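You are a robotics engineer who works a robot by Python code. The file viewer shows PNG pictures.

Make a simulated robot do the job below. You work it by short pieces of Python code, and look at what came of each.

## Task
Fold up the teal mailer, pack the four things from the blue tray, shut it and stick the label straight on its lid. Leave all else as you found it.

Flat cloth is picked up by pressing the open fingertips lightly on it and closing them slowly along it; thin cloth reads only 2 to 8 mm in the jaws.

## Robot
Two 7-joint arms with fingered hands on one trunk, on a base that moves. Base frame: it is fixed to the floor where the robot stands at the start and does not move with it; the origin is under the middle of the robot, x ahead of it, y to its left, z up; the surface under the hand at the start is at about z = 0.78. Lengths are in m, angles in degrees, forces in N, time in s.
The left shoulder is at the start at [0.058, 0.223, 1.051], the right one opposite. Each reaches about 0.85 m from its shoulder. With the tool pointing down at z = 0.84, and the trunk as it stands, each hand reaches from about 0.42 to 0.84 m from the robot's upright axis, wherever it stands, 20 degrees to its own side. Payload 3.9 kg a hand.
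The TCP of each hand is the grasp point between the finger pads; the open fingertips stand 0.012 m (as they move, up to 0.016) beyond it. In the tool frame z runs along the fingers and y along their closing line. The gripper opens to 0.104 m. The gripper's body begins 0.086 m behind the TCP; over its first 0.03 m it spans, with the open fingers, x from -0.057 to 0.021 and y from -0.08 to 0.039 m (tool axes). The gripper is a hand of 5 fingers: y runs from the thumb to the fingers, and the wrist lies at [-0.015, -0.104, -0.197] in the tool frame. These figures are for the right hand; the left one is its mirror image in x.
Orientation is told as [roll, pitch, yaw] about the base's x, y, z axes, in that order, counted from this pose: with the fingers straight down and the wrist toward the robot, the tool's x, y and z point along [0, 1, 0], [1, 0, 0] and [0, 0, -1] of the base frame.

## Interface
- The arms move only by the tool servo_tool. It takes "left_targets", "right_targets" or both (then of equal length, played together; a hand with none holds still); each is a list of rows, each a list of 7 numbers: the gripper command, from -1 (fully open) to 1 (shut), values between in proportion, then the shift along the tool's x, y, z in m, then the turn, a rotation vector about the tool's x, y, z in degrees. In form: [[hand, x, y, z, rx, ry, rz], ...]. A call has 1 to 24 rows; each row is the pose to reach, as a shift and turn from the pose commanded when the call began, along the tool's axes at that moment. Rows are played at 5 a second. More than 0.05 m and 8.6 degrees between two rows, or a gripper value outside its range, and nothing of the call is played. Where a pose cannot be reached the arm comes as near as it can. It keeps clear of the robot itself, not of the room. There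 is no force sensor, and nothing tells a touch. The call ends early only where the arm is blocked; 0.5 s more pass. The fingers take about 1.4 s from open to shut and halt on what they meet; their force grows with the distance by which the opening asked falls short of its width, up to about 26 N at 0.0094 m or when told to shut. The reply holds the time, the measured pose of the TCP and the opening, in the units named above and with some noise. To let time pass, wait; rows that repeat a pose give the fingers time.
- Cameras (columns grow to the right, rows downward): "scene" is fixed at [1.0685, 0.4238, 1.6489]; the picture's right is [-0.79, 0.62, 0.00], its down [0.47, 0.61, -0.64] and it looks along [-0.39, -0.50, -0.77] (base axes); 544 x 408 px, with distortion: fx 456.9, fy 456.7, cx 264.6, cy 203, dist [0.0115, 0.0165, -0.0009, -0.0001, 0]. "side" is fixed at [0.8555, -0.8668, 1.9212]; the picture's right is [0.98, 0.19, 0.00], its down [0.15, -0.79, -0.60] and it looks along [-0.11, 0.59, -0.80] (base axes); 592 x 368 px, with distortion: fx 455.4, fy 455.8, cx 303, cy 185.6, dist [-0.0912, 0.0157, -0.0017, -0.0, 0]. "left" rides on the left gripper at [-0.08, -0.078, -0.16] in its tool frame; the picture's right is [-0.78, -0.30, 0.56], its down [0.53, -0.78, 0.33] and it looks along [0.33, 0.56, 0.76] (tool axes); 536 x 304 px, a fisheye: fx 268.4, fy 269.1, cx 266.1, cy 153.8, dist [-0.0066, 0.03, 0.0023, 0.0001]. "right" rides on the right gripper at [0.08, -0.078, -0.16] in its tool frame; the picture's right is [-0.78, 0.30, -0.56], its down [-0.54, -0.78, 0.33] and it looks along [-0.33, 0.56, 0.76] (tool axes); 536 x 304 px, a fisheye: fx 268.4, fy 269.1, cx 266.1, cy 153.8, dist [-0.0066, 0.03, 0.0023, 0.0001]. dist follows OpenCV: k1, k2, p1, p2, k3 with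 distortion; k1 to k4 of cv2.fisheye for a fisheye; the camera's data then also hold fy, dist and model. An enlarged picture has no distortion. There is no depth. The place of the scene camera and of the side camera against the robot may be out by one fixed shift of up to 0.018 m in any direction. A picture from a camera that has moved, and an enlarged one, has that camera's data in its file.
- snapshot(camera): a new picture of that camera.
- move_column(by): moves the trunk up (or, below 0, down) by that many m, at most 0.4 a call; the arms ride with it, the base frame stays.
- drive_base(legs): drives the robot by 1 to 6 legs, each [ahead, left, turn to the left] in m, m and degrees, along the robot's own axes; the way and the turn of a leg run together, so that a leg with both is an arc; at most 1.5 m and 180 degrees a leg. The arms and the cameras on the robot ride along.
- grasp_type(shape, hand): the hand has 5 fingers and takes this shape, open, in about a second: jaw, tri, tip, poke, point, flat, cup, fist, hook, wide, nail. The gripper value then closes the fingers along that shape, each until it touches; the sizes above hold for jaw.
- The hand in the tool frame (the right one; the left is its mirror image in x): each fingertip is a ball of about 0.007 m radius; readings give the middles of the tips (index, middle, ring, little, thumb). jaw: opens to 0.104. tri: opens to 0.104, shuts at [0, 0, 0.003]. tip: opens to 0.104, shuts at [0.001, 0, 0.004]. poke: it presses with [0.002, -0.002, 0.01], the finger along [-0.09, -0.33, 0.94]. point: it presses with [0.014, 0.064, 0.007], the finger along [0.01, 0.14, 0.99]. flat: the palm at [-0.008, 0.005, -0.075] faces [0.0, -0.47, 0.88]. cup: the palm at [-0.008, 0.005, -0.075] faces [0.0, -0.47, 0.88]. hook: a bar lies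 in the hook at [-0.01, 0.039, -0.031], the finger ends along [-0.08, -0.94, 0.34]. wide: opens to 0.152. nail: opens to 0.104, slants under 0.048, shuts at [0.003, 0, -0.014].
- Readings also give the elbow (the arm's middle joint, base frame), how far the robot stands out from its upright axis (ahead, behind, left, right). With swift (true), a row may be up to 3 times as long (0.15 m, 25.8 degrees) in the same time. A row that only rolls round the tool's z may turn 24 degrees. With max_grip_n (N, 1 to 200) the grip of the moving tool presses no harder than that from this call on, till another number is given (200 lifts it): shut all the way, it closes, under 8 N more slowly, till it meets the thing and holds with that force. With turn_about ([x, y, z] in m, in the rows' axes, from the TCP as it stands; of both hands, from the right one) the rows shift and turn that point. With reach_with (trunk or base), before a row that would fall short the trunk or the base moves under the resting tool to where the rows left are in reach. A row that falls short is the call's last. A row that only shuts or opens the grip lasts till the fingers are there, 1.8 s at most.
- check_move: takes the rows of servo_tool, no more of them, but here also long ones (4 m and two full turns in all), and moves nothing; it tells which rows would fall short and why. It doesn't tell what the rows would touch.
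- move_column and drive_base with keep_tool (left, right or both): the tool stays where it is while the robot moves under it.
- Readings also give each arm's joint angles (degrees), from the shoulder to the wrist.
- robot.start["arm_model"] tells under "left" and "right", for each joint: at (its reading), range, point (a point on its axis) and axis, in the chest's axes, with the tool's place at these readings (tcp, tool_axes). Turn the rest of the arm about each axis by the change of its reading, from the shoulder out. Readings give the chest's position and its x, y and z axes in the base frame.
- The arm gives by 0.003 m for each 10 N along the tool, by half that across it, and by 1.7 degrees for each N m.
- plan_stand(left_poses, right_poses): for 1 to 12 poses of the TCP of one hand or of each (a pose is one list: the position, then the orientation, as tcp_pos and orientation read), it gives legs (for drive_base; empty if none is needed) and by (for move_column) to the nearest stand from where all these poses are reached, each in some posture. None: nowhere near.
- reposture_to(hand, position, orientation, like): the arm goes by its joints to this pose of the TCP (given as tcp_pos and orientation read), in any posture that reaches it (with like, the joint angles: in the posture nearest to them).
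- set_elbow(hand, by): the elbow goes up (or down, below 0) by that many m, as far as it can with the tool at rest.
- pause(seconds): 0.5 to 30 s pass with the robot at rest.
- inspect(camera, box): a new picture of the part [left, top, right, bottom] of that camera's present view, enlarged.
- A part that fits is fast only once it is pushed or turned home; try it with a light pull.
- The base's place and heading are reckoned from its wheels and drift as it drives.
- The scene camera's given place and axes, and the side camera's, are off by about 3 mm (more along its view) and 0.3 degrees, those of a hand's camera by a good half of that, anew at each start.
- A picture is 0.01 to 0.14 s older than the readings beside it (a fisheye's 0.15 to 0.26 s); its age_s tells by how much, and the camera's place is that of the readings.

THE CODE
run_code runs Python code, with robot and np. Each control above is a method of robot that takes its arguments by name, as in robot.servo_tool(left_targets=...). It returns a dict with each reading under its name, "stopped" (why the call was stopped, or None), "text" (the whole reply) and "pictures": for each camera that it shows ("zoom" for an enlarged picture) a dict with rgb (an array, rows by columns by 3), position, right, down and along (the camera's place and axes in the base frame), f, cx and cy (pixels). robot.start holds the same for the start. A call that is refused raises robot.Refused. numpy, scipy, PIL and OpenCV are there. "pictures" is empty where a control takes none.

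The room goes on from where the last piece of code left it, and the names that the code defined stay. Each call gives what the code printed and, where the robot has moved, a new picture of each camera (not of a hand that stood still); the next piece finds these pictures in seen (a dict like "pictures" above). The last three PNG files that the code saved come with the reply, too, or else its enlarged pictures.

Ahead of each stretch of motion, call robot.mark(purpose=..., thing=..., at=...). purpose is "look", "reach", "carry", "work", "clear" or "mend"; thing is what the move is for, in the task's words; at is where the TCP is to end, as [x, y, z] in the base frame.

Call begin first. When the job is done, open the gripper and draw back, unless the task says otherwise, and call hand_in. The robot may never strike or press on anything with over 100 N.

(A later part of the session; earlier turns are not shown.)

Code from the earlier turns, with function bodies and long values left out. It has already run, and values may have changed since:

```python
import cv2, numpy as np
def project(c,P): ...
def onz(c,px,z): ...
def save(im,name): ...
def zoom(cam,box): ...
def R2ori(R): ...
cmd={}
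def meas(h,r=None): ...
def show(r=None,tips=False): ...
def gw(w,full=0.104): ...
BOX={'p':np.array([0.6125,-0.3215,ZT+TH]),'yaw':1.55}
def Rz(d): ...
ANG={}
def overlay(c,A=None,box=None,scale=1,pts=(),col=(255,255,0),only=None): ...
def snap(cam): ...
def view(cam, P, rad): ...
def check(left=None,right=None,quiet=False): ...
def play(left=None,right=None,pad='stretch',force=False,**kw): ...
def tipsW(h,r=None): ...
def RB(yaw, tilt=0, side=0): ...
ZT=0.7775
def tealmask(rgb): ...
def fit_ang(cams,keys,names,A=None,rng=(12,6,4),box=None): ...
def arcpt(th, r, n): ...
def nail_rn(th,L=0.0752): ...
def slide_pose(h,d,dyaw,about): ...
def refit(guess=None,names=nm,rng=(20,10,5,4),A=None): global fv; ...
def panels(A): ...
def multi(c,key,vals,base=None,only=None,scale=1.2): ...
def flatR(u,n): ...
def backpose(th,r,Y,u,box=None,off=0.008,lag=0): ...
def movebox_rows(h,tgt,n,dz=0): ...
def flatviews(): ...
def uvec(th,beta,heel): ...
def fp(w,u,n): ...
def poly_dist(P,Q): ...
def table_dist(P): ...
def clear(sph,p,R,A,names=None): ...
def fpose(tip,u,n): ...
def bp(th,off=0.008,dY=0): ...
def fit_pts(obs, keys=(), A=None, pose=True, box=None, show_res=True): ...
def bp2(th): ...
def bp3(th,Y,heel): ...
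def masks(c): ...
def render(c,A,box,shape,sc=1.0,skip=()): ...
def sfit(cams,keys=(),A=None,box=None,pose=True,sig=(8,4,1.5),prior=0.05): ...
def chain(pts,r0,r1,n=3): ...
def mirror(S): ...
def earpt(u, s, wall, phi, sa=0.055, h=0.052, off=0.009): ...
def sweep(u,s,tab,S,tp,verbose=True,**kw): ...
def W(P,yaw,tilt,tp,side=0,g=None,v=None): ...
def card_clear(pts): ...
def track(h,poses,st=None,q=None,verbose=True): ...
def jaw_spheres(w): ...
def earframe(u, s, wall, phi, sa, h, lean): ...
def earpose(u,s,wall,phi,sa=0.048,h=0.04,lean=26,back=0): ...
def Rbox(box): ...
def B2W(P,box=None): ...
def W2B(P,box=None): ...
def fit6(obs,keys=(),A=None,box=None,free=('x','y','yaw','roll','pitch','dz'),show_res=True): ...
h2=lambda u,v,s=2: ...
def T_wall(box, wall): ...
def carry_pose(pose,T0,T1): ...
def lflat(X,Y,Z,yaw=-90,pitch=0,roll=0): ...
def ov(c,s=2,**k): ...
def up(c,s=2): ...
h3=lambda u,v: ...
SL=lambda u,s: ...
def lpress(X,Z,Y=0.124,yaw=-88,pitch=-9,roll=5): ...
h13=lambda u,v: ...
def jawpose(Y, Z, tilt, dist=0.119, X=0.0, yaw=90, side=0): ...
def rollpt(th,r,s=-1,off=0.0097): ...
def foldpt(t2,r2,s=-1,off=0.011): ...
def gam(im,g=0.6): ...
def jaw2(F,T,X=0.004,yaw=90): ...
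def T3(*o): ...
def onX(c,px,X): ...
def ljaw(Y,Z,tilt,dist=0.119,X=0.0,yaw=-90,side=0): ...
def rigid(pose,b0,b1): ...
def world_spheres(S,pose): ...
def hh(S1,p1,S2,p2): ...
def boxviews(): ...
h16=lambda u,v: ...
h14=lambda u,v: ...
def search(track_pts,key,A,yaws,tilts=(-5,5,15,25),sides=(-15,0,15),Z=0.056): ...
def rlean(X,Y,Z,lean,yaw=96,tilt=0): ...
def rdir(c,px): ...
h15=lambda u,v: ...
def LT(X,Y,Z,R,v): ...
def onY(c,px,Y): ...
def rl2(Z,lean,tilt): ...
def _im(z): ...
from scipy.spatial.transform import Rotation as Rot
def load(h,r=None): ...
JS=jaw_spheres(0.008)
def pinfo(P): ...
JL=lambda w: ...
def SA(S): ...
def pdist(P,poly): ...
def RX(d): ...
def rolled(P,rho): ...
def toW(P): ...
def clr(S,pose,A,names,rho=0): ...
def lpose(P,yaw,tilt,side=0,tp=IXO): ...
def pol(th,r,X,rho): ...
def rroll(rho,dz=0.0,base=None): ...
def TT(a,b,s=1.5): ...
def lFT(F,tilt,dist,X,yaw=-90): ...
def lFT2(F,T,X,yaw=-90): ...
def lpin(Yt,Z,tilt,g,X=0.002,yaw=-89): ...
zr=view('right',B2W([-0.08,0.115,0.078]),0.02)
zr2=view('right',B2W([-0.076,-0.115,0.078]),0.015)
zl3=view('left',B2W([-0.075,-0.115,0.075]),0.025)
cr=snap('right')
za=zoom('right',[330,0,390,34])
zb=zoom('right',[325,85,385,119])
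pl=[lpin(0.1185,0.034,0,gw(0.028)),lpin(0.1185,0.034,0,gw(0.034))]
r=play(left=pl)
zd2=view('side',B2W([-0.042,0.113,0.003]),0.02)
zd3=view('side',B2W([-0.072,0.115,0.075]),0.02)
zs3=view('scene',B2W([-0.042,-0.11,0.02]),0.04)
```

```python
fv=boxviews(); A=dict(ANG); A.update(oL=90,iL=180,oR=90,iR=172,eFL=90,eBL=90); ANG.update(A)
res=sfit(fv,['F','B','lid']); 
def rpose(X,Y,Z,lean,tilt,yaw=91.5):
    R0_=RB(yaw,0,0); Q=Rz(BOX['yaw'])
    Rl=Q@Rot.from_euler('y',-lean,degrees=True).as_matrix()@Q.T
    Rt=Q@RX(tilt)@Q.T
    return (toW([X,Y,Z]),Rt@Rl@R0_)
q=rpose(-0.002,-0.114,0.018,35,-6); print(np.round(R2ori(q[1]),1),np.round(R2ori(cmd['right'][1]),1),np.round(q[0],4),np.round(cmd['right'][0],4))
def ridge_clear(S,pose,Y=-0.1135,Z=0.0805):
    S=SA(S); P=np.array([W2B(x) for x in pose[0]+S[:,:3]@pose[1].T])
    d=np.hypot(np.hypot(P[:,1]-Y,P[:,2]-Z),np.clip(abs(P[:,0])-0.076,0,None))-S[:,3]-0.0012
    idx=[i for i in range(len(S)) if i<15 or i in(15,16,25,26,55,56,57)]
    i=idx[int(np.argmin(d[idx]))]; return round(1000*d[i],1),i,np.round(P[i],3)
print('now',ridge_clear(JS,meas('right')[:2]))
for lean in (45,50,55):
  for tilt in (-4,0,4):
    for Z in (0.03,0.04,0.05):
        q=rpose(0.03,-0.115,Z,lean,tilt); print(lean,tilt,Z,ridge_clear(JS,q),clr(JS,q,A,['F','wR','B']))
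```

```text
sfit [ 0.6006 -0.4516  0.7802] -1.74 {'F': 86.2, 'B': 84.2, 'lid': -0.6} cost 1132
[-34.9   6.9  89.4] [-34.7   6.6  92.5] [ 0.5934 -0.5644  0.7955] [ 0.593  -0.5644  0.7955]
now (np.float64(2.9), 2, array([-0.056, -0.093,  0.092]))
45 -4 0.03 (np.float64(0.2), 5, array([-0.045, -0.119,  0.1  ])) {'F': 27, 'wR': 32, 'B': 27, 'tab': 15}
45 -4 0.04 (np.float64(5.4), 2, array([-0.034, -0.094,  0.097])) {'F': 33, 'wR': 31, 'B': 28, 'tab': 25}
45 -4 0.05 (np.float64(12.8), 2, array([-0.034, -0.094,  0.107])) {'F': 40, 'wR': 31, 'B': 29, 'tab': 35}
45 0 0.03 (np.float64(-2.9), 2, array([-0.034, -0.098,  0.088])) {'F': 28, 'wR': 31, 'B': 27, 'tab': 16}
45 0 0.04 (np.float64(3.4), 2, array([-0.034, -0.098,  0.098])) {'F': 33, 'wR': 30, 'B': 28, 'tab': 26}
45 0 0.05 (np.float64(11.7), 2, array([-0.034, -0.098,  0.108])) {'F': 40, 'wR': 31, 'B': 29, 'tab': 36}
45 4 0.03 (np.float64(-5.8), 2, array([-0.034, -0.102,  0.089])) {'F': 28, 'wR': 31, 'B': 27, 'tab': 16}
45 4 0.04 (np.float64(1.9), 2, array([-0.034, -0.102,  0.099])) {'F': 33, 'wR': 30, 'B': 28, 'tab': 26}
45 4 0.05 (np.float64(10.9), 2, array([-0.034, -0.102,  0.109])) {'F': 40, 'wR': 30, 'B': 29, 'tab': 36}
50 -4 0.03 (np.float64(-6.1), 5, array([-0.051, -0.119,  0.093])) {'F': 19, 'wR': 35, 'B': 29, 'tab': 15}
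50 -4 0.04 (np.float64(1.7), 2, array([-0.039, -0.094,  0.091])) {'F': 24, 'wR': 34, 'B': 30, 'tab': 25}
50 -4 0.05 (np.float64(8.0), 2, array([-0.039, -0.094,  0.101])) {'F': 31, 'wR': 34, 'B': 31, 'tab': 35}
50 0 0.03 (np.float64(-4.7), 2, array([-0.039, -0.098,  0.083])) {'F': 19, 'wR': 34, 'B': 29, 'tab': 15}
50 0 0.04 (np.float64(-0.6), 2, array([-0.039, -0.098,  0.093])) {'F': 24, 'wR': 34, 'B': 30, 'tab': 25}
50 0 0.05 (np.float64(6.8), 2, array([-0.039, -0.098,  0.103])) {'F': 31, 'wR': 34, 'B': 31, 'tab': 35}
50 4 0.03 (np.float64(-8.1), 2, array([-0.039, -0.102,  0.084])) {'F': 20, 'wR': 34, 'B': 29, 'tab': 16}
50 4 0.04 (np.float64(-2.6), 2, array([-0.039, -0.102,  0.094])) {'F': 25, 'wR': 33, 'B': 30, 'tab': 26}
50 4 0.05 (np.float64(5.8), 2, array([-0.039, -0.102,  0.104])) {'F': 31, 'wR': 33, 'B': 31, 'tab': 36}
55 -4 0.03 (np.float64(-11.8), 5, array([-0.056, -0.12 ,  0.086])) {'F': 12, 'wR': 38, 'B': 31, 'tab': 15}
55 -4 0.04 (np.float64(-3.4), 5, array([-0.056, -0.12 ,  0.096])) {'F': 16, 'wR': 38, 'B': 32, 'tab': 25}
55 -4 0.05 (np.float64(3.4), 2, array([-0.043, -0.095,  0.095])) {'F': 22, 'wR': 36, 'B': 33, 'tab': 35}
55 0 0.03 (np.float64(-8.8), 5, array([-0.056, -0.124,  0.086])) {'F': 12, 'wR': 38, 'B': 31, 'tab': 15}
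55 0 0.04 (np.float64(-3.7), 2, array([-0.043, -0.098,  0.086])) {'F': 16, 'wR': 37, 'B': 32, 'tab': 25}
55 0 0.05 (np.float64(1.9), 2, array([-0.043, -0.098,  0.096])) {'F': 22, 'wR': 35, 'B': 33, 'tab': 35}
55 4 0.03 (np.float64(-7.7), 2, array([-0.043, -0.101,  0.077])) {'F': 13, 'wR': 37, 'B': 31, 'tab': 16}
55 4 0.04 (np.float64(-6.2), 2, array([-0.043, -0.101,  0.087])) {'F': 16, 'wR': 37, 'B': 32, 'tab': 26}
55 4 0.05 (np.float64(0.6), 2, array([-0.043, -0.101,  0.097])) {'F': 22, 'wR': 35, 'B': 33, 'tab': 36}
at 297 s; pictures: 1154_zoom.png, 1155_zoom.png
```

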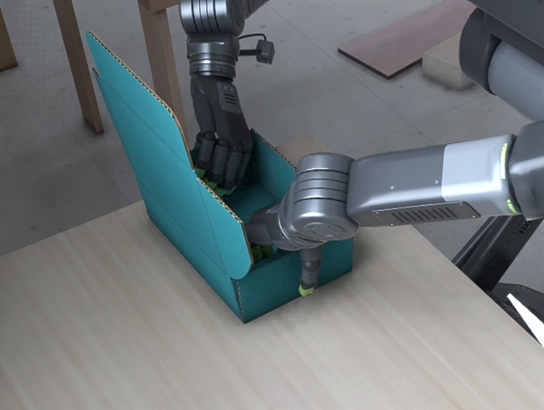

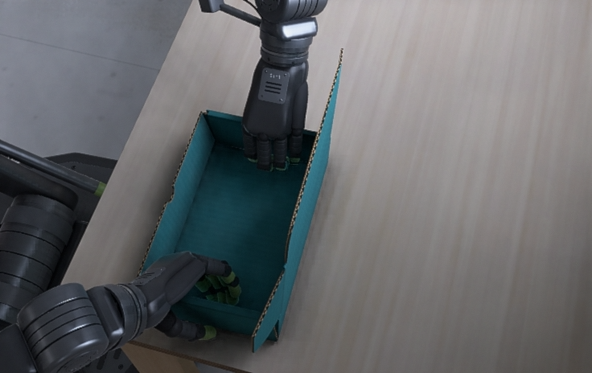

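```python
BOX.update(res[0]); ANG.update(F=85.5,B=84,lid=-0.5)
A=dict(ANG)
def lfing(X,Y,Z,tilt,w,yaw=-90):
    return lpose([X,Y,Z],yaw,tilt,0,np.array([-0.006,w/2+0.007,0.003]))+(gw(w),)
pl=[lfing(-0.005,0.083,0.030,-3,0.048),lfing(-0.007,0.070,0.027,-7,0.062),lfing(-0.009,0.057,0.024,-11,0.076),lfing(-0.011,0.045,0.020,-15,0.090),lfing(-0.012,0.036,0.016,-18,0.102),lfing(-0.012,0.034,0.009,-19,0.104),lfing(-0.012,0.034,0.002,-19,0.104),lfing(-0.012,0.034,-0.001,-19,0.104)]
for q in pl:
    w=0.104*(1-q[2])/2
    print(np.round(W2B(q[0]),3),clr(JL(w),q,A,['oL','iL','F','B','wL','lid']),hh(JL(w),q[:2],jaw_spheres(0.02),rpose(0.03,-0.115,0.04,50,0)))
t=track('left',[q[:2] for q in pl])
g2=gw(0.020)
pr=[rpose(0.001,-0.114,0.027,37,-5)+(g2,),rpose(0.008,-0.114,0.034,40,-4)+(g2,),rpose(0.016,-0.114,0.041,44,-3)+(g2,),rpose(0.024,-0.1145,0.047,48,-2)+(g2,),rpose(0.031,-0.1145,0.050,51,-2)+(g2,)]
for q in pr: print(ridge_clear(jaw_spheres(0.02),q),clr(jaw_spheres(0.02),q,A,['F','wR','B']))
t=track('right',[q[:2] for q in pr])
print(check(left=pl),check(right=pr))
```

```text
[0.002 0.114 0.035] {'oL': 16, 'iL': 22, 'F': 68, 'B': 31, 'wL': 29, 'lid': 32, 'tab': 22} 108
[-0.     0.107  0.035] {'oL': 16, 'iL': 22, 'F': 65, 'B': 33, 'wL': 31, 'lid': 34, 'tab': 19} 96
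[-0.002  0.1    0.036] {'oL': 11, 'iL': 16, 'F': 63, 'B': 35, 'wL': 37, 'lid': 36, 'tab': 16} 85
[-0.004  0.094  0.036] {'oL': 8, 'iL': 13, 'F': 61, 'B': 36, 'wL': 43, 'lid': 37, 'tab': 12} 75
[-0.005  0.09   0.037] {'oL': 7, 'iL': 12, 'F': 59, 'B': 37, 'wL': 47, 'lid': 38, 'tab': 8} 68
[-0.005  0.089  0.031] {'oL': 3, 'iL': 6, 'F': 59, 'B': 36, 'wL': 47, 'lid': 38, 'tab': 1} 67
[-0.005  0.089  0.024] {'oL': -3, 'iL': 2, 'F': 59, 'B': 35, 'wL': 45, 'lid': 37, 'tab': -5} 69
[-0.005  0.089  0.021] {'oL': -5, 'iL': 1, 'F': 58, 'B': 35, 'wL': 45, 'lid': 37, 'tab': -8} 69
  e 0.000 0.0 [  91.   33. -112.   91.  -64.   42.  129.] elb [ 0.46 -0.02  1.13] wr [ 0.63 -0.24  1.01] card 0.096
  e 0.000 0.0 [  94.   30. -114.   91.  -67.   42.  134.] elb [ 0.47 -0.03  1.14] wr [ 0.62 -0.27  1.02] card 0.106
  e 0.000 0.0 [  96.   27. -117.   91.  -69.   43.  139.] elb [ 0.48 -0.05  1.15] wr [ 0.62 -0.29  1.03] card 0.119
  e 0.000 0.0 [  98.   23. -118.   91.  -71.   45.  144.] elb [ 0.49 -0.07  1.16] wr [ 0.62 -0.31  1.03] card 0.131
  e 0.000 0.0 [  99.   21. -120.   90.  -72.   46.  147.] elb [ 0.49 -0.08  1.17] wr [ 0.62 -0.32  1.03] card 0.141
  e 0.000 0.0 [  99.   20. -120.   89.  -73.   46.  148.] elb [ 0.49 -0.09  1.17] wr [ 0.62 -0.33  1.03] card 0.143
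  e 0.000 0.0 [  98.   19. -121.   89.  -73.   46.  148.] elb [ 0.49 -0.09  1.16] wr [ 0.62 -0.33  1.02] card 0.142
  e 0.000 0.0 [  98.   19. -121.   88.  -73.   45.  148.] elb [ 0.49 -0.09  1.16] wr [ 0.62 -0.33  1.02] card 0.141
(np.float64(4.8), 2, array([-0.055, -0.091,  0.092])) {'F': 14, 'wR': 57, 'B': 49, 'tab': 11}
(np.float64(6.0), 2, array([-0.051, -0.093,  0.096])) {'F': 19, 'wR': 50, 'B': 45, 'tab': 19}
(np.float64(7.1), 2, array([-0.047, -0.094,  0.1  ])) {'F': 24, 'wR': 44, 'B': 41, 'tab': 26}
(np.float64(7.2), 2, array([-0.043, -0.096,  0.101])) {'F': 26, 'wR': 39, 'B': 35, 'tab': 32}
(np.float64(6.7), 2, array([-0.039, -0.096,  0.101])) {'F': 28, 'wR': 34, 'B': 29, 'tab': 35}
  e 0.000 0.0 [ 19.  41. -30. 118.  50. -60. -62.] elb [ 0.26 -0.84  0.91] wr [ 0.49 -0.65  0.98] card 0.622
  e 0.000 0.0 [ 18.  41. -29. 119.  50. -57. -64.] elb [ 0.26 -0.84  0.91] wr [ 0.49 -0.66  0.98] card 0.625
  e 0.000 0.0 [ 17.  41. -28. 119.  49. -53. -66.] elb [ 0.25 -0.84  0.91] wr [ 0.48 -0.66  0.98] card 0.629
  e 0.000 0.0 [ 16.  42. -27. 119.  48. -49. -68.] elb [ 0.25 -0.84  0.91] wr [ 0.48 -0.66  0.97] card 0.632
  e 0.000 0.0 [ 15.  41. -27. 118.  47. -46. -69.] elb [ 0.24 -0.84  0.91] wr [ 0.48 -0.66  0.97] card 0.633
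True True
at 297 s; pictures: scene, side
```

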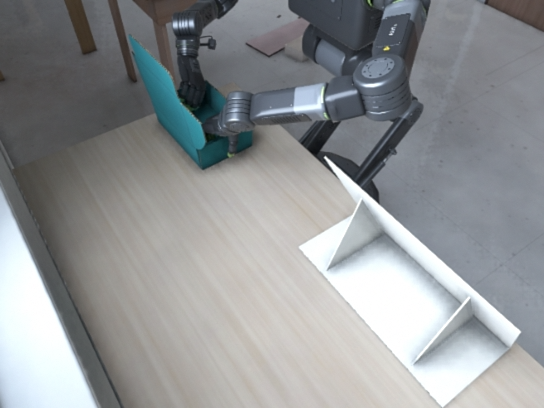

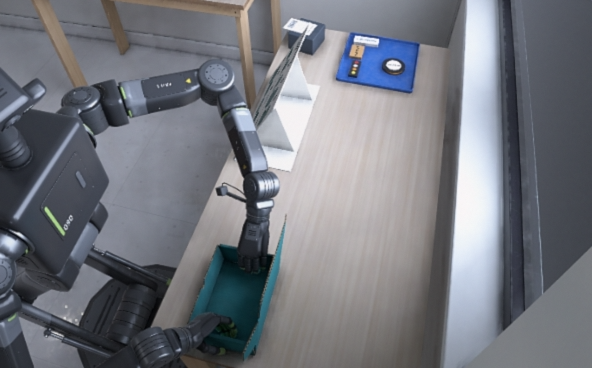

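```python
pl=[lfing(-0.005,0.083,0.030,-3,0.048),lfing(-0.007,0.071,0.027,-7,0.062),lfing(-0.009,0.059,0.024,-11,0.076),lfing(-0.011,0.048,0.020,-15,0.090),lfing(-0.012,0.040,0.015,-19,0.102),lfing(-0.012,0.039,0.007,-21,0.104),lfing(-0.012,0.039,-0.001,-21,0.104),lfing(-0.012,0.039,-0.004,-21,0.104)]
n=len(pl)
plx=pl+[pl[-1]]*(len(pr)+1)
prx=[cmd['right']+(g2,)]*n+pr+[pr[-1]]
robot.mark(purpose='mend',thing='right inner wall of the teal mailer',at=[float(x) for x in pr[-1][0]])
r=play(left=plx,right=prx); show(r,tips=True); load('left',r); load('right',r)
print(np.round([W2B(t) for t in tipsW('right',r)],4))
zr2=view('right',B2W([-0.07,-0.115,0.075]),0.03); zs3=view('scene',B2W([-0.042,-0.11,0.03]),0.05); zd=view('side',B2W([0,-0.115,0.06]),0.10)
save(gam(zr2['rgb'],0.55),'a.png'); save(gam(zs3['rgb'],0.5),'b.png'); save(gam(overlay(zd,only=['oR','F','B']),0.6),'c.png')
```

```text
t 299.9 stopped None base [0.152, -0.4076, -0.6] chest [0.1345, -0.4068, 1.1495]
  left [ 0.5997 -0.3582  0.8127] [1.2, 19.2, -92.2] w 0.0982 d(mm) [ 1.2  0.4 15.3] da 2.1 q [ 100   20 -120   90  -74   46  148] elb [ 0.49 -0.09  1.17]
    tips [[-0.0059, 0.0586, 0.0034], [0.0105, 0.0536, 0.0041], [0.0283, 0.0596, 0.001], [0.0426, 0.0541, -0.0177], [0.0003, -0.0576, 0.0021]]
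  right [ 0.6262 -0.5666  0.8276] [-50.9, 2.2, 88.3] w 0.0207 d(mm) [-1.9  0.4  0.1] da 1.3 q [ 16  41 -28 118  46 -46 -68] elb [ 0.25 -0.84  0.91]
    tips [[0.0056, 0.0204, 0.0038], [-0.0111, 0.0148, 0.0035], [-0.0267, 0.0146, -0.0003], [-0.0417, 0.0165, -0.0137], [0.0013, -0.0164, 0.0027]]
left F(box) [ 8.3 19.7 57.9] rot dev(box) [-1.8  -0.74 -0.8 ] M [-1.06 -0.43 -0.47] tcp box [-0.0038  0.0933  0.0352]
right F(box) [-8.9  2.  -2.7] rot dev(box) [ 0.96  0.07 -0.9 ] M [ 0.57  0.04 -0.53] tcp box [ 0.029  -0.1142  0.0501]
[[ 0.0287 -0.0939  0.0429]
 [ 0.0389 -0.0993  0.0562]
 [ 0.0458 -0.0993  0.0707]
 [ 0.0449 -0.0969  0.0907]
 [ 0.0301 -0.1307  0.0478]]
at 300 s; pictures: scene, right, left, side, a.png, b.png, c.png
```

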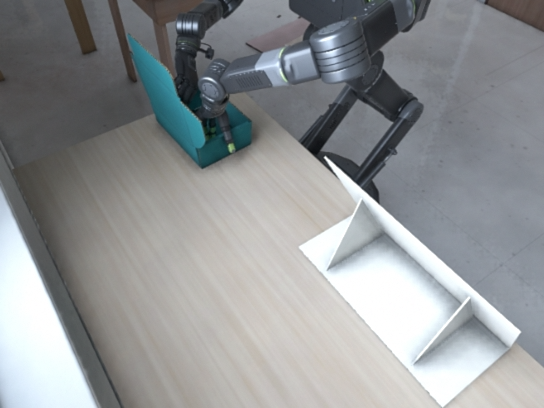

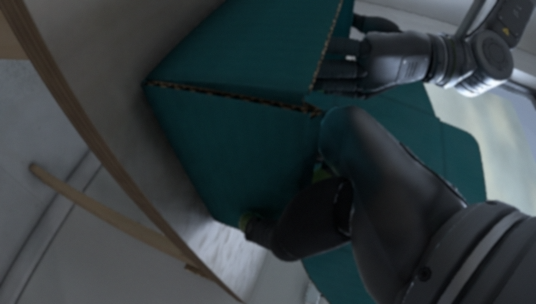

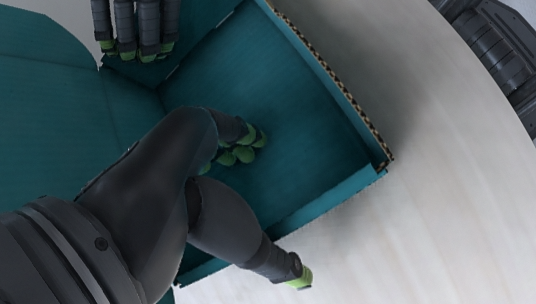

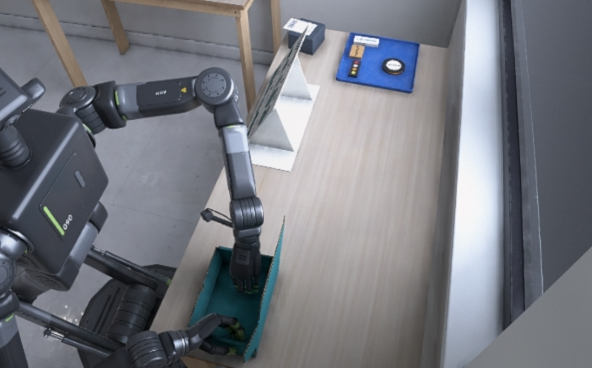

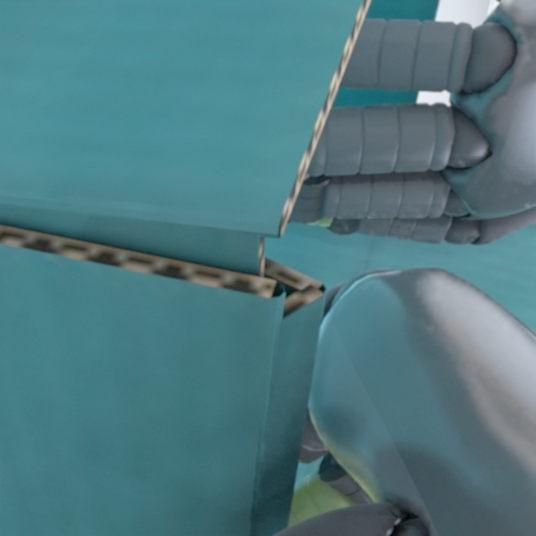

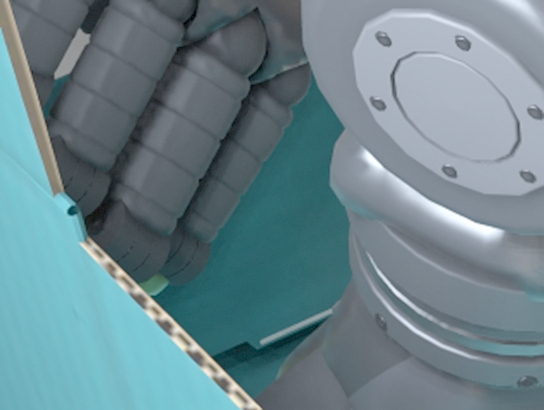

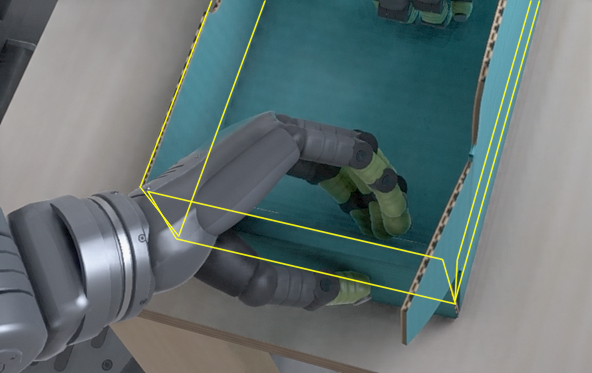

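```python
cr=snap('right')
zc=view('right',B2W([-0.03,-0.122,0.0]),0.06); save(gam(zc['rgb'],0.55),'a.png')
for px in [(144,82),(215,220),(180,150)]: print(np.round(W2B(onz(cr,px,ZT+0.0003)),4))
for px in [(279,288),(322,289),(287,305)]: print(px,np.round(onX(zr2,px,-0.080),4),np.round(onX(zr2,px,-0.076),4))
print(np.round(W2B(cr['position']),3))
fv=boxviews(); res=sfit(fv,['F','B','lid'])
```

```text
[-0.0759 -0.1206  0.0003]
[ 0.0883 -0.1197  0.0003]
[-0.0191 -0.1178  0.0003]
(279, 288) [-0.08   -0.1242  0.0797] [-0.076  -0.1201  0.079 ]
(322, 289) [-0.08   -0.1231  0.0841] [-0.076  -0.119   0.0837]
(287, 305) [-0.08   -0.1264  0.0811] [-0.076  -0.1225  0.0805]
[-0.145 -0.191  0.091]
sfit [ 0.6012 -0.4564  0.7802] -0.79 {'F': 86.3, 'B': 84.3, 'lid': -0.5} cost 1301
at 300 s; pictures: a.png
```

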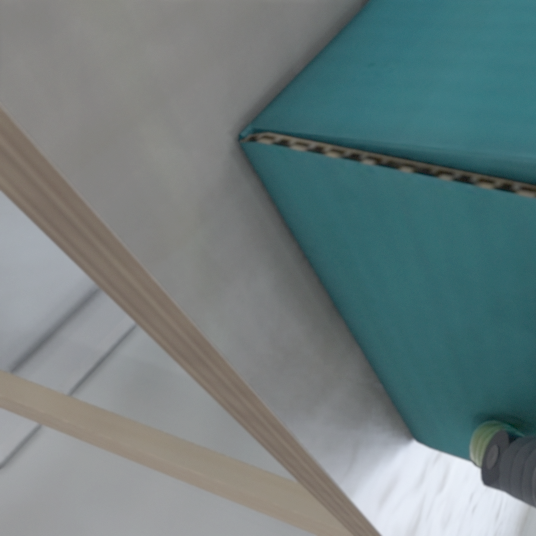

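```python
pr=[rpose(0.031,-0.116,0.045,51,-2)+(gw(0.014),),rpose(0.031,-0.1175,0.042,51,-2)+(1.0,),rpose(0.031,-0.118,0.040,51,-2)+(1.0,),rpose(0.031,-0.118,0.039,51,-2)+(1.0,),rpose(0.031,-0.118,0.035,51,-2)+(1.0,),rpose(0.031,-0.118,0.030,51,-2)+(1.0,),rpose(0.031,-0.118,0.030,51,-2)+(1.0,)]
ql=(cmd['left'][0]+np.array([0,0.002,0.007]),cmd['left'][1],-1.0)
robot.mark(purpose='mend',thing='right inner wall of the teal mailer',at=[float(x) for x in pr[-1][0]])
r=play(left=[ql]*len(pr),right=pr,max_grip_n=18); show(r,tips=True); load('left',r); load('right',r)
print(np.round([W2B(t) for t in tipsW('right',r)],4))
zr2=view('right',B2W([-0.072,-0.118,0.078]),0.018); zl2=view('left',B2W([-0.03,-0.113,0.01]),0.05)
save(gam(zr2['rgb'],0.55),'a.png'); save(gam(zl2['rgb'],0.5),'b.png')
```

```text
t 302.0 stopped None base [0.152, -0.4077, -0.6] chest [0.1346, -0.4088, 1.1504]
  left [ 0.5977 -0.3618  0.8142] [1.0, 19.2, -92.2] w 0.0969 d(mm) [-0.8 -5.2  9.8] da 2.0 q [ 100   21 -120   91  -74   46  149] elb [ 0.49 -0.09  1.17]
    tips [[-0.0059, 0.0586, 0.0034], [0.0114, 0.0669, 0.0018], [0.0283, 0.0596, 0.001], [0.0429, 0.0557, -0.0175], [-0.0002, -0.0592, 0.0014]]
  right [ 0.6284 -0.5744  0.8178] [-51.3, 1.9, 88.2] w 0.0155 d(mm) [ 0.4 -3.9 10.3] da 1.6 q [ 14  41 -27 117  47 -44 -70] elb [ 0.24 -0.84  0.91]
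    tips [[0.0056, 0.0108, 0.0011], [-0.0099, 0.0107, 0.0027], [-0.0274, 0.0118, -0.0003], [-0.0434, 0.0137, -0.013], [-0.0036, -0.0085, 0.0006]]
left F(box) [ -3.9 -21.7  30.8] rot dev(box) [-1.8  -0.55 -0.73] M [-1.06 -0.32 -0.43] tcp box [-0.0057  0.0897  0.0367]
right F(box) [ 18.8 -26.5  56. ] rot dev(box) [ 1.27 -0.33 -0.99] M [ 0.75 -0.2  -0.58] tcp box [ 0.0315 -0.1219  0.0403]
[[ 0.029  -0.1112  0.035 ]
 [ 0.0399 -0.1112  0.0461]
 [ 0.0485 -0.1099  0.0617]
 [ 0.0486 -0.1076  0.082 ]
 [ 0.0341 -0.1304  0.0429]]
at 302 s; pictures: scene, right, side, a.png, b.png
```

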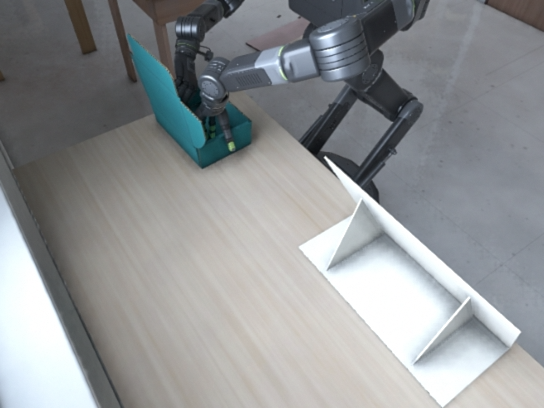

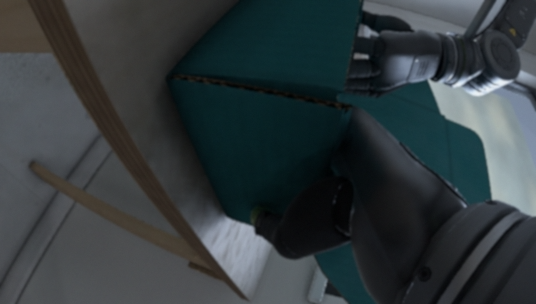

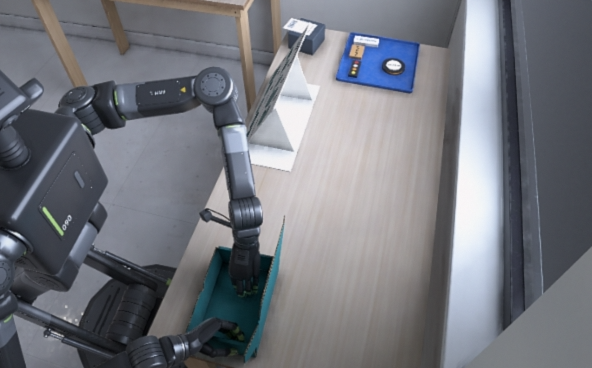

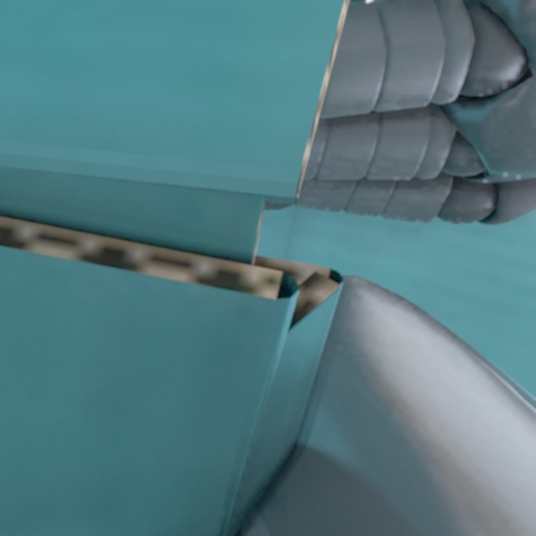

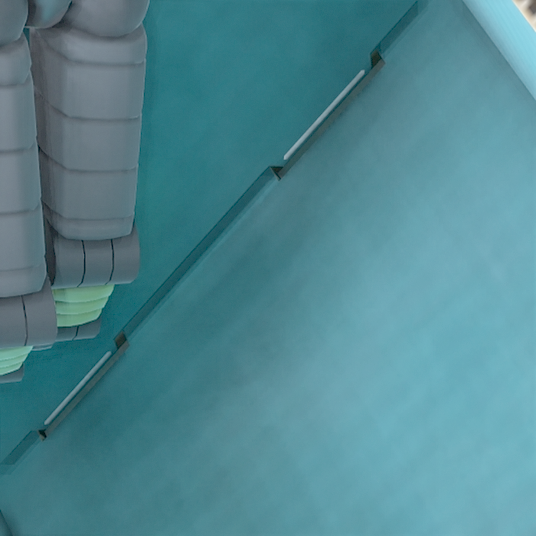

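```python
def spine(z,pts,X):
    P=[onX(z,p,X) for p in pts]; d=P[1]-P[0]; print(np.round(P,4),'tilt',round(np.degrees(np.arctan2(d[2],d[1])),1))
spine(zr2,[(296,318),(333,279)],-0.072); spine(zr2,[(293,329),(342,284)],-0.072)
print('outer hinge',np.round(onX(zr2,(288,286),-0.076),4),'inner hinge',np.round(onX(zr2,(336,276),-0.072),4),'ear top',np.round(onY(zr2,(262,200),-0.1205),4))
from scipy.ndimage import map_coordinates
def prof(z,a,b,t0,t1,span=30):
    a=np.array(a,float);b=np.array(b,float);u=(b-a)/np.linalg.norm(b-a);n=np.array([-u[1],u[0]])
    im=z['rgb'].astype(float); out=[]
    for s in range(-span,span+1):
        P=np.array([a+(b-a)*t+n*s for t in np.linspace(t0,t1,15)])
        out.append([map_coordinates(im[...,c],[P[:,1],P[:,0]],order=1).mean() for c in range(3)])
    return np.array(out)
p1=prof(zl2,(284,160),(365,70),0.2,0.8,20); p2=prof(zl2,(284,160),(365,70),-1.4,-0.4,20)
for s in range(41): print(s-20,np.round(p1[s]).astype(int),np.round(p2[s]).astype(int))
print(zl2['f'],np.round(W2B(zl2['position']),3))
```

```text
[[-0.072  -0.12    0.0816]
 [-0.072  -0.1152  0.0835]] tilt 22.0
[[-0.072  -0.1211  0.0815]
 [-0.072  -0.1156  0.0842]] tilt 25.4
outer hinge [-0.076  -0.1212  0.0804] inner hinge [-0.072  -0.1148  0.0836] ear top [-0.0823 -0.1205  0.0774]
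-20 [ 8 50 59] [ 9 52 61]
-19 [ 8 50 58] [ 9 51 60]
-18 [ 9 50 58] [ 9 51 60]
-17 [ 9 49 58] [ 8 51 59]
-16 [ 9 49 58] [ 8 51 59]
-15 [ 8 49 57] [ 9 51 59]
-14 [ 8 48 57] [ 9 51 59]
-13 [ 8 48 57] [ 9 51 59]
-12 [ 8 48 57] [ 9 51 59]
-11 [ 8 48 57] [ 9 51 59]
-10 [ 8 48 56] [10 50 58]
-9 [ 9 48 56] [ 9 45 52]
-8 [ 8 47 55] [ 2 33 39]
-7 [ 9 47 55] [ 2 29 36]
-6 [ 9 47 55] [ 4 32 38]
-5 [ 8 46 54] [ 4 31 38]
-4 [13 47 56] [ 4 31 37]
-3 [50 82 91] [ 4 30 37]
-2 [ 72 102 112] [ 4 30 36]
-1 [ 65  94 103] [ 4 30 36]
0 [53 80 88] [ 3 30 36]
1 [29 54 61] [ 2 31 37]
2 [ 7 30 36] [ 5 37 44]
3 [ 2 23 27] [ 9 45 53]
4 [ 6 26 29] [10 49 57]
5 [12 30 32] [ 9 50 59]
6 [12 30 32] [12 55 64]
7 [12 30 32] [16 61 70]
8 [13 31 32] [16 61 71]
9 [12 31 33] [16 60 69]
10 [11 32 35] [15 58 68]
11 [11 34 39] [15 57 66]
12 [11 37 43] [15 56 64]
13 [12 39 46] [15 55 64]
14 [14 42 49] [15 55 64]
15 [15 45 52] [15 55 64]
16 [15 47 54] [15 55 64]
17 [16 48 56] [16 56 65]
18 [16 49 57] [16 56 65]
19 [17 50 58] [16 57 66]
20 [17 51 59] [16 57 66]
1269.4 [-0.086  0.112  0.212]
at 302 s; pictures: none, as the robot has not moved
```

```python
pr=[rpose(0.031,-0.1205,0.031,51,-2)+(1.0,),rpose(0.031,-0.1205,0.028,51,-2)+(1.0,),rpose(0.031,-0.1205,0.025,51,-2)+(1.0,),rpose(0.031,-0.1205,0.025,51,-2)+(1.0,)]
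robot.mark(purpose='work',thing='top of the right inner wall of the teal mailer',at=[float(x) for x in pr[-1][0]])
r=play(right=pr,max_grip_n=8); show(r,tips=True); load('left',r); load('right',r)
print(np.round([W2B(t) for t in tipsW('right',r)],4))
zr2=view('right',B2W([-0.072,-0.118,0.078]),0.018); zl2=view('left',B2W([-0.04,-0.115,0.005]),0.025)
save(gam(zr2['rgb'],0.55),'a.png'); save(gam(zl2['rgb'],0.5),'b.png')
```

```text
t 303.6 stopped None base [0.1521, -0.4076, -0.6] chest [0.1362, -0.4078, 1.1523]
  left [ 0.5975 -0.3596  0.8132] [0.6, 19.4, -92.7] w 0.1011 d(mm) [-1.  -3.   8.8] da 1.9 q [ 100   20 -120   90  -74   46  148] elb [ 0.49 -0.09  1.18]
    tips [[-0.0059, 0.0586, 0.0034], [0.01, 0.0557, 0.0036], [0.0283, 0.0596, 0.001], [0.0427, 0.0559, -0.0183], [0.0007, -0.0613, 0.0003]]
  right [ 0.6283 -0.5716  0.8134] [-50.3, 1.9, 88.0] w 0.0137 d(mm) [ 0.3  1.4 10.9] da 1.9 q [ 14  41 -28 116  47 -44 -70] elb [ 0.24 -0.84  0.91]
    tips [[0.0063, 0.0119, 0.0036], [-0.0112, 0.0117, 0.0035], [-0.0282, 0.0125, 0.0], [-0.0431, 0.0116, -0.0125], [-0.0035, -0.009, 0.0016]]
left F(box) [-5.7 -9.2 29.5] rot dev(box) [-1.6  -0.17 -1.1 ] M [-0.94 -0.1  -0.65] tcp box [-0.0059  0.0918  0.0357]
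right F(box) [19.2  8.7 58.7] rot dev(box) [ 1.26  0.66 -1.23] M [ 0.74  0.39 -0.72] tcp box [ 0.0313 -0.1191  0.0359]
[[ 0.0302 -0.1073  0.0285]
 [ 0.0413 -0.1075  0.0421]
 [ 0.0495 -0.1065  0.0574]
 [ 0.0494 -0.107   0.0768]
 [ 0.0346 -0.1281  0.0377]]
at 304 s; pictures: scene, right, left, side, a.png, b.png
```

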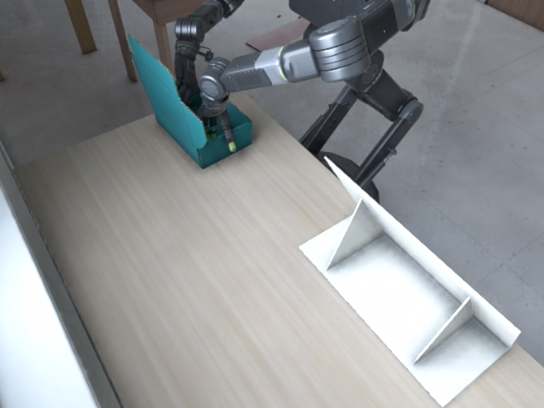

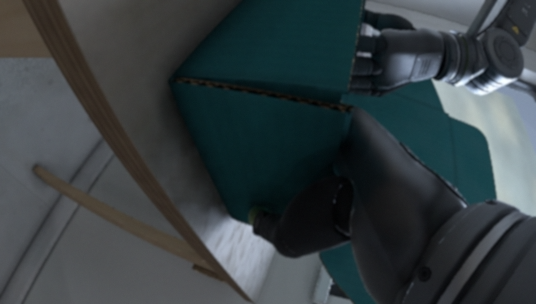

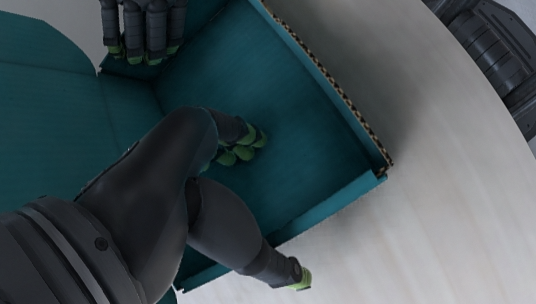

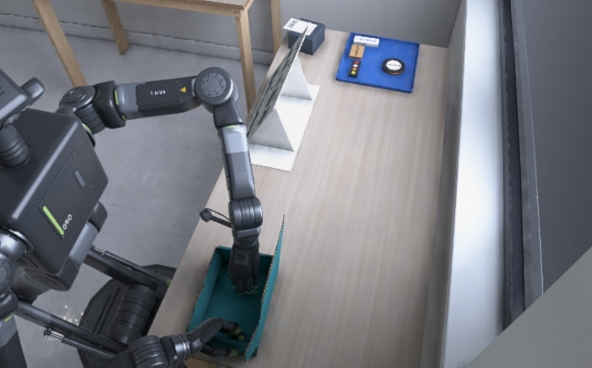

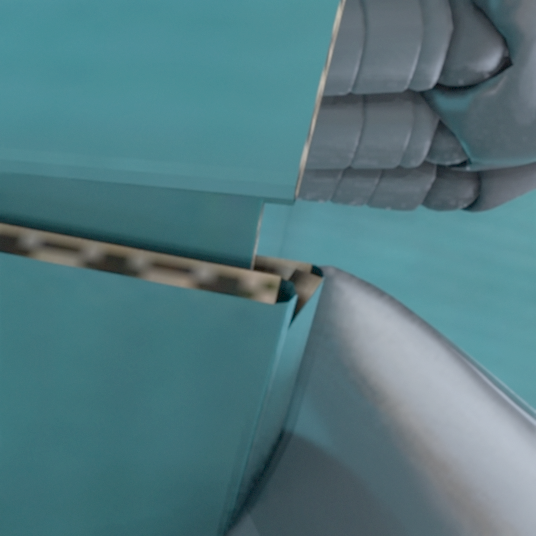

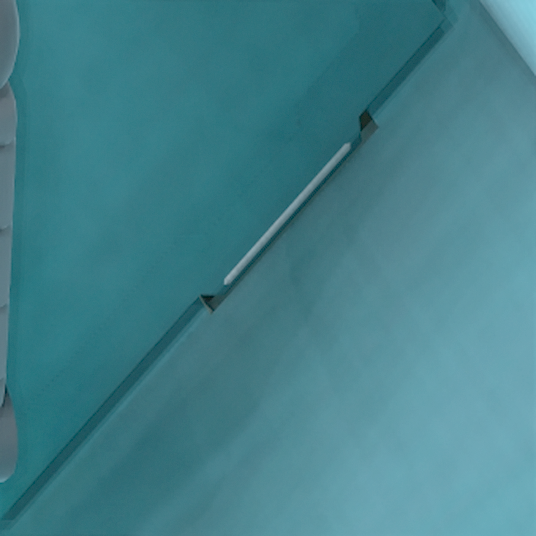

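```python
pr=[rpose(0.031,-0.1205,0.025,51,-2)+(gw(0.012),),rpose(0.031,-0.120,0.025,51,-2)+(gw(0.018),),rpose(0.031,-0.120,0.024,51,-2)+(gw(0.024),),rpose(0.031,-0.120,0.024,51,-2)+(gw(0.026),)]
robot.mark(purpose='work',thing='top of the right inner wall of the teal mailer',at=[float(x) for x in pr[-1][0]])
r=play(right=pr); show(r,tips=True); load('left',r); load('right',r)
print(np.round([W2B(t) for t in tipsW('right',r)],4))
zr2=view('right',B2W([-0.072,-0.118,0.078]),0.018); zl2=view('left',B2W([-0.04,-0.115,0.005]),0.025)
save(gam(zr2['rgb'],0.55),'a.png'); save(gam(zl2['rgb'],0.5),'b.png')
```

```text
t 305.6 stopped None base [0.1521, -0.4076, -0.6] chest [0.136, -0.4073, 1.1522]
  left [ 0.598  -0.3573  0.8133] [0.6, 19.6, -92.6] w 0.0954 d(mm) [-0.5 -0.7  8.9] da 1.7 q [ 100   20 -120   90  -74   46  148] elb [ 0.49 -0.09  1.18]
    tips [[-0.0059, 0.0586, 0.0034], [0.0112, 0.0579, 0.0039], [0.0283, 0.0596, 0.001], [0.0429, 0.0559, -0.0191], [0.0004, -0.0586, 0.0013]]
  right [ 0.6272 -0.5714  0.8113] [-49.4, 1.7, 88.2] w 0.027 d(mm) [-0.8  1.1  9.8] da 2.4 q [ 15  41 -28 116  48 -45 -70] elb [ 0.24 -0.84  0.91]
    tips [[0.0063, 0.0198, 0.0031], [-0.0111, 0.0196, 0.0041], [-0.028, 0.0206, 0.0001], [-0.042, 0.0225, -0.0127], [0.0, -0.0197, 0.0031]]
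left F(box) [-2.9  5.4 32.5] rot dev(box) [-1.4  -0.17 -1.  ] M [-0.82 -0.1  -0.59] tcp box [-0.0055  0.0942  0.0358]
right F(box) [12.2  6.5 51. ] rot dev(box) [ 1.45  1.57 -1.07] M [ 0.85  0.92 -0.63] tcp box [ 0.0302 -0.119   0.0338]
[[ 0.0287 -0.0992  0.0267]
 [ 0.0408 -0.0994  0.0393]
 [ 0.0488 -0.0983  0.0547]
 [ 0.0482 -0.0961  0.0736]
 [ 0.0323 -0.1387  0.0321]]
at 306 s; pictures: scene, right, left, side, a.png, b.png
```

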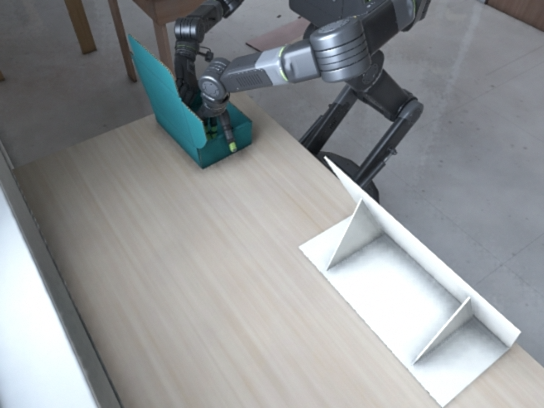

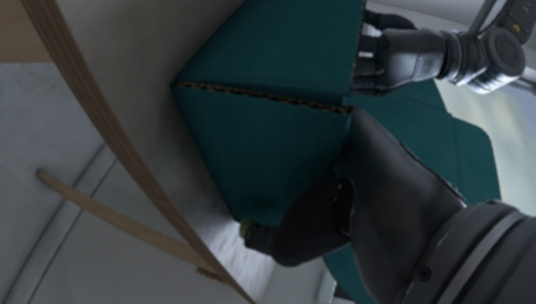

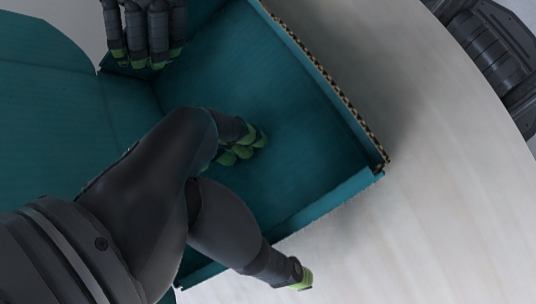

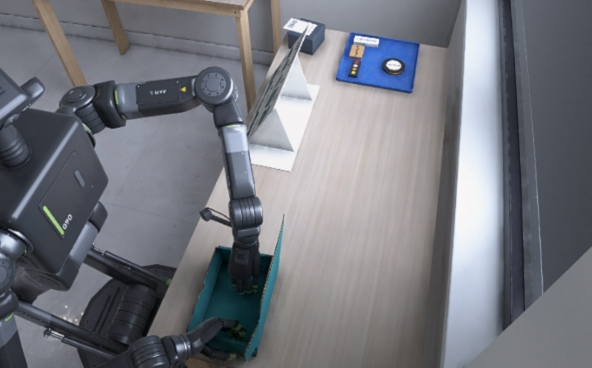

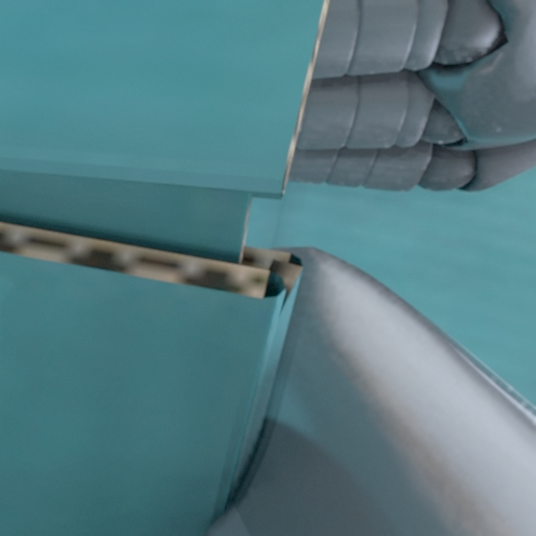

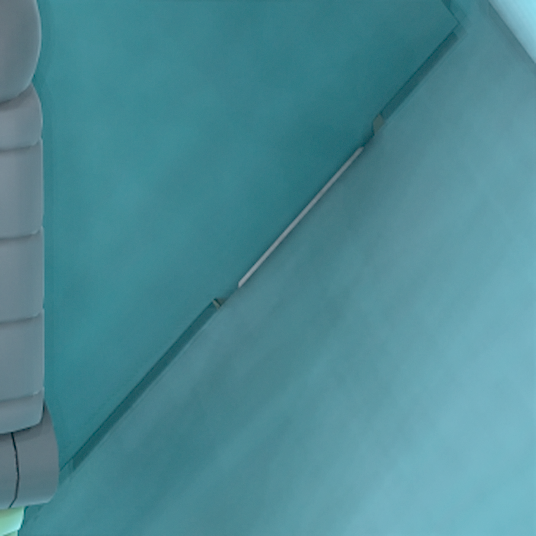

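```python
spine(zr2,[(274,283),(295,259)],-0.072)
print(np.round(onX(zr2,(274,283),-0.076),4),np.round(onX(zr2,(295,259),-0.072),4))
g3=gw(0.028)
pr=[rpose(0.031,-0.120,0.020,51.5,-2)+(g3,),rpose(0.031,-0.120,0.020,51.5,-2)+(g3,)]
robot.mark(purpose='work',thing='top of the right inner wall of the teal mailer',at=[float(x) for x in pr[-1][0]])
r=play(right=pr); load('right',r)
za=view('right',B2W([-0.072,-0.118,0.078]),0.018)
pr=[rpose(0.031,-0.119,0.032,51,-2)+(g3,),rpose(0.031,-0.118,0.044,51,-2)+(gw(0.034),),rpose(0.031,-0.118,0.050,51,-2)+(gw(0.036),)]
robot.mark(purpose='clear',thing='right inner wall of the teal mailer',at=[float(x) for x in pr[-1][0]])
r=play(right=pr); load('right',r)
zr2=view('right',B2W([-0.072,-0.118,0.078]),0.018); zl2=view('left',B2W([-0.04,-0.115,0.005]),0.025)
save(gam(za['rgb'],0.55),'a.png'); save(gam(zr2['rgb'],0.55),'b.png'); save(gam(zl2['rgb'],0.5),'c.png')
```

```text
[[-0.072  -0.1171  0.0796]
 [-0.072  -0.1142  0.0807]] tilt 20.7
[-0.076  -0.1214  0.0795] [-0.072  -0.1142  0.0807]
right F(box) [18.   9.  70.6] rot dev(box) [ 1.05  2.07 -0.79] M [ 0.62  1.22 -0.46] tcp box [ 0.0302 -0.1186  0.0334]
right F(box) [-0.7 11.2 -2.7] rot dev(box) [ 0.96  0.17 -0.81] M [ 0.57  0.1  -0.48] tcp box [ 0.031  -0.1163  0.0495]
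at 309 s; pictures: scene, right, side, a.png, b.png, c.png
```

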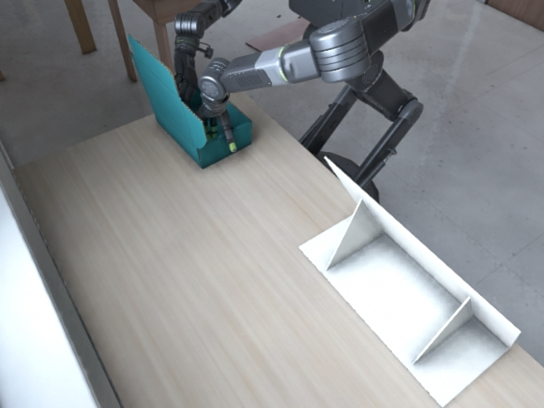

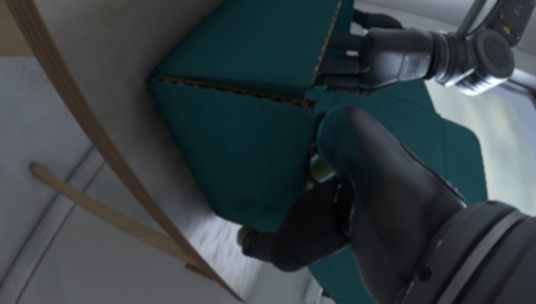

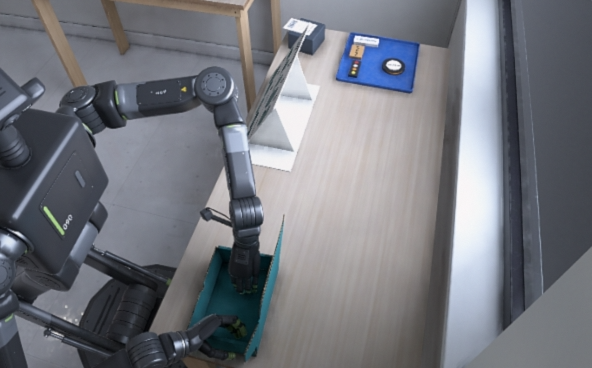

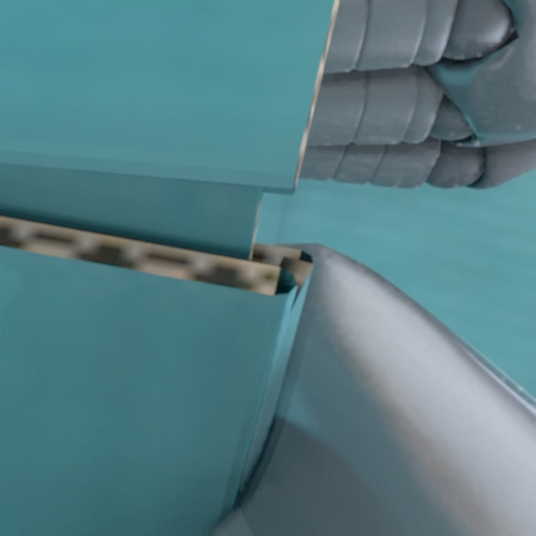

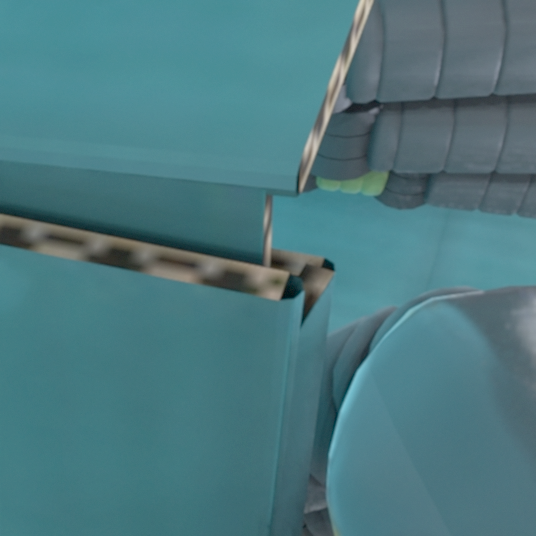

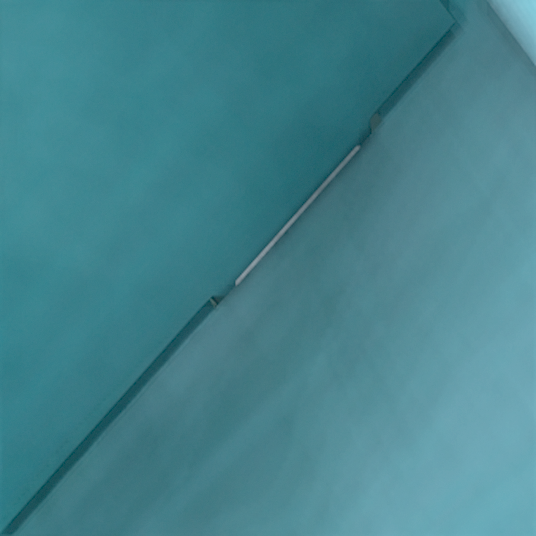

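```python
print(np.round(onX(zr2,(292,287),-0.076),4),np.round(onX(zr2,(327,265),-0.072),4))
zl=view('left',B2W([-0.06,0.115,0.078]),0.03); save(gam(zl['rgb'],0.6),'a.png')
zl4=view('left',B2W([0.07,0.115,0.078]),0.03); save(gam(zl4['rgb'],0.6),'b.png')
print(np.round(W2B(zl['position']),3))
```

```text
[-0.076  -0.1214  0.0809] [-0.072  -0.1142  0.082 ]
[-0.087  0.117  0.212]
at 311 s; pictures: a.png, b.png
```

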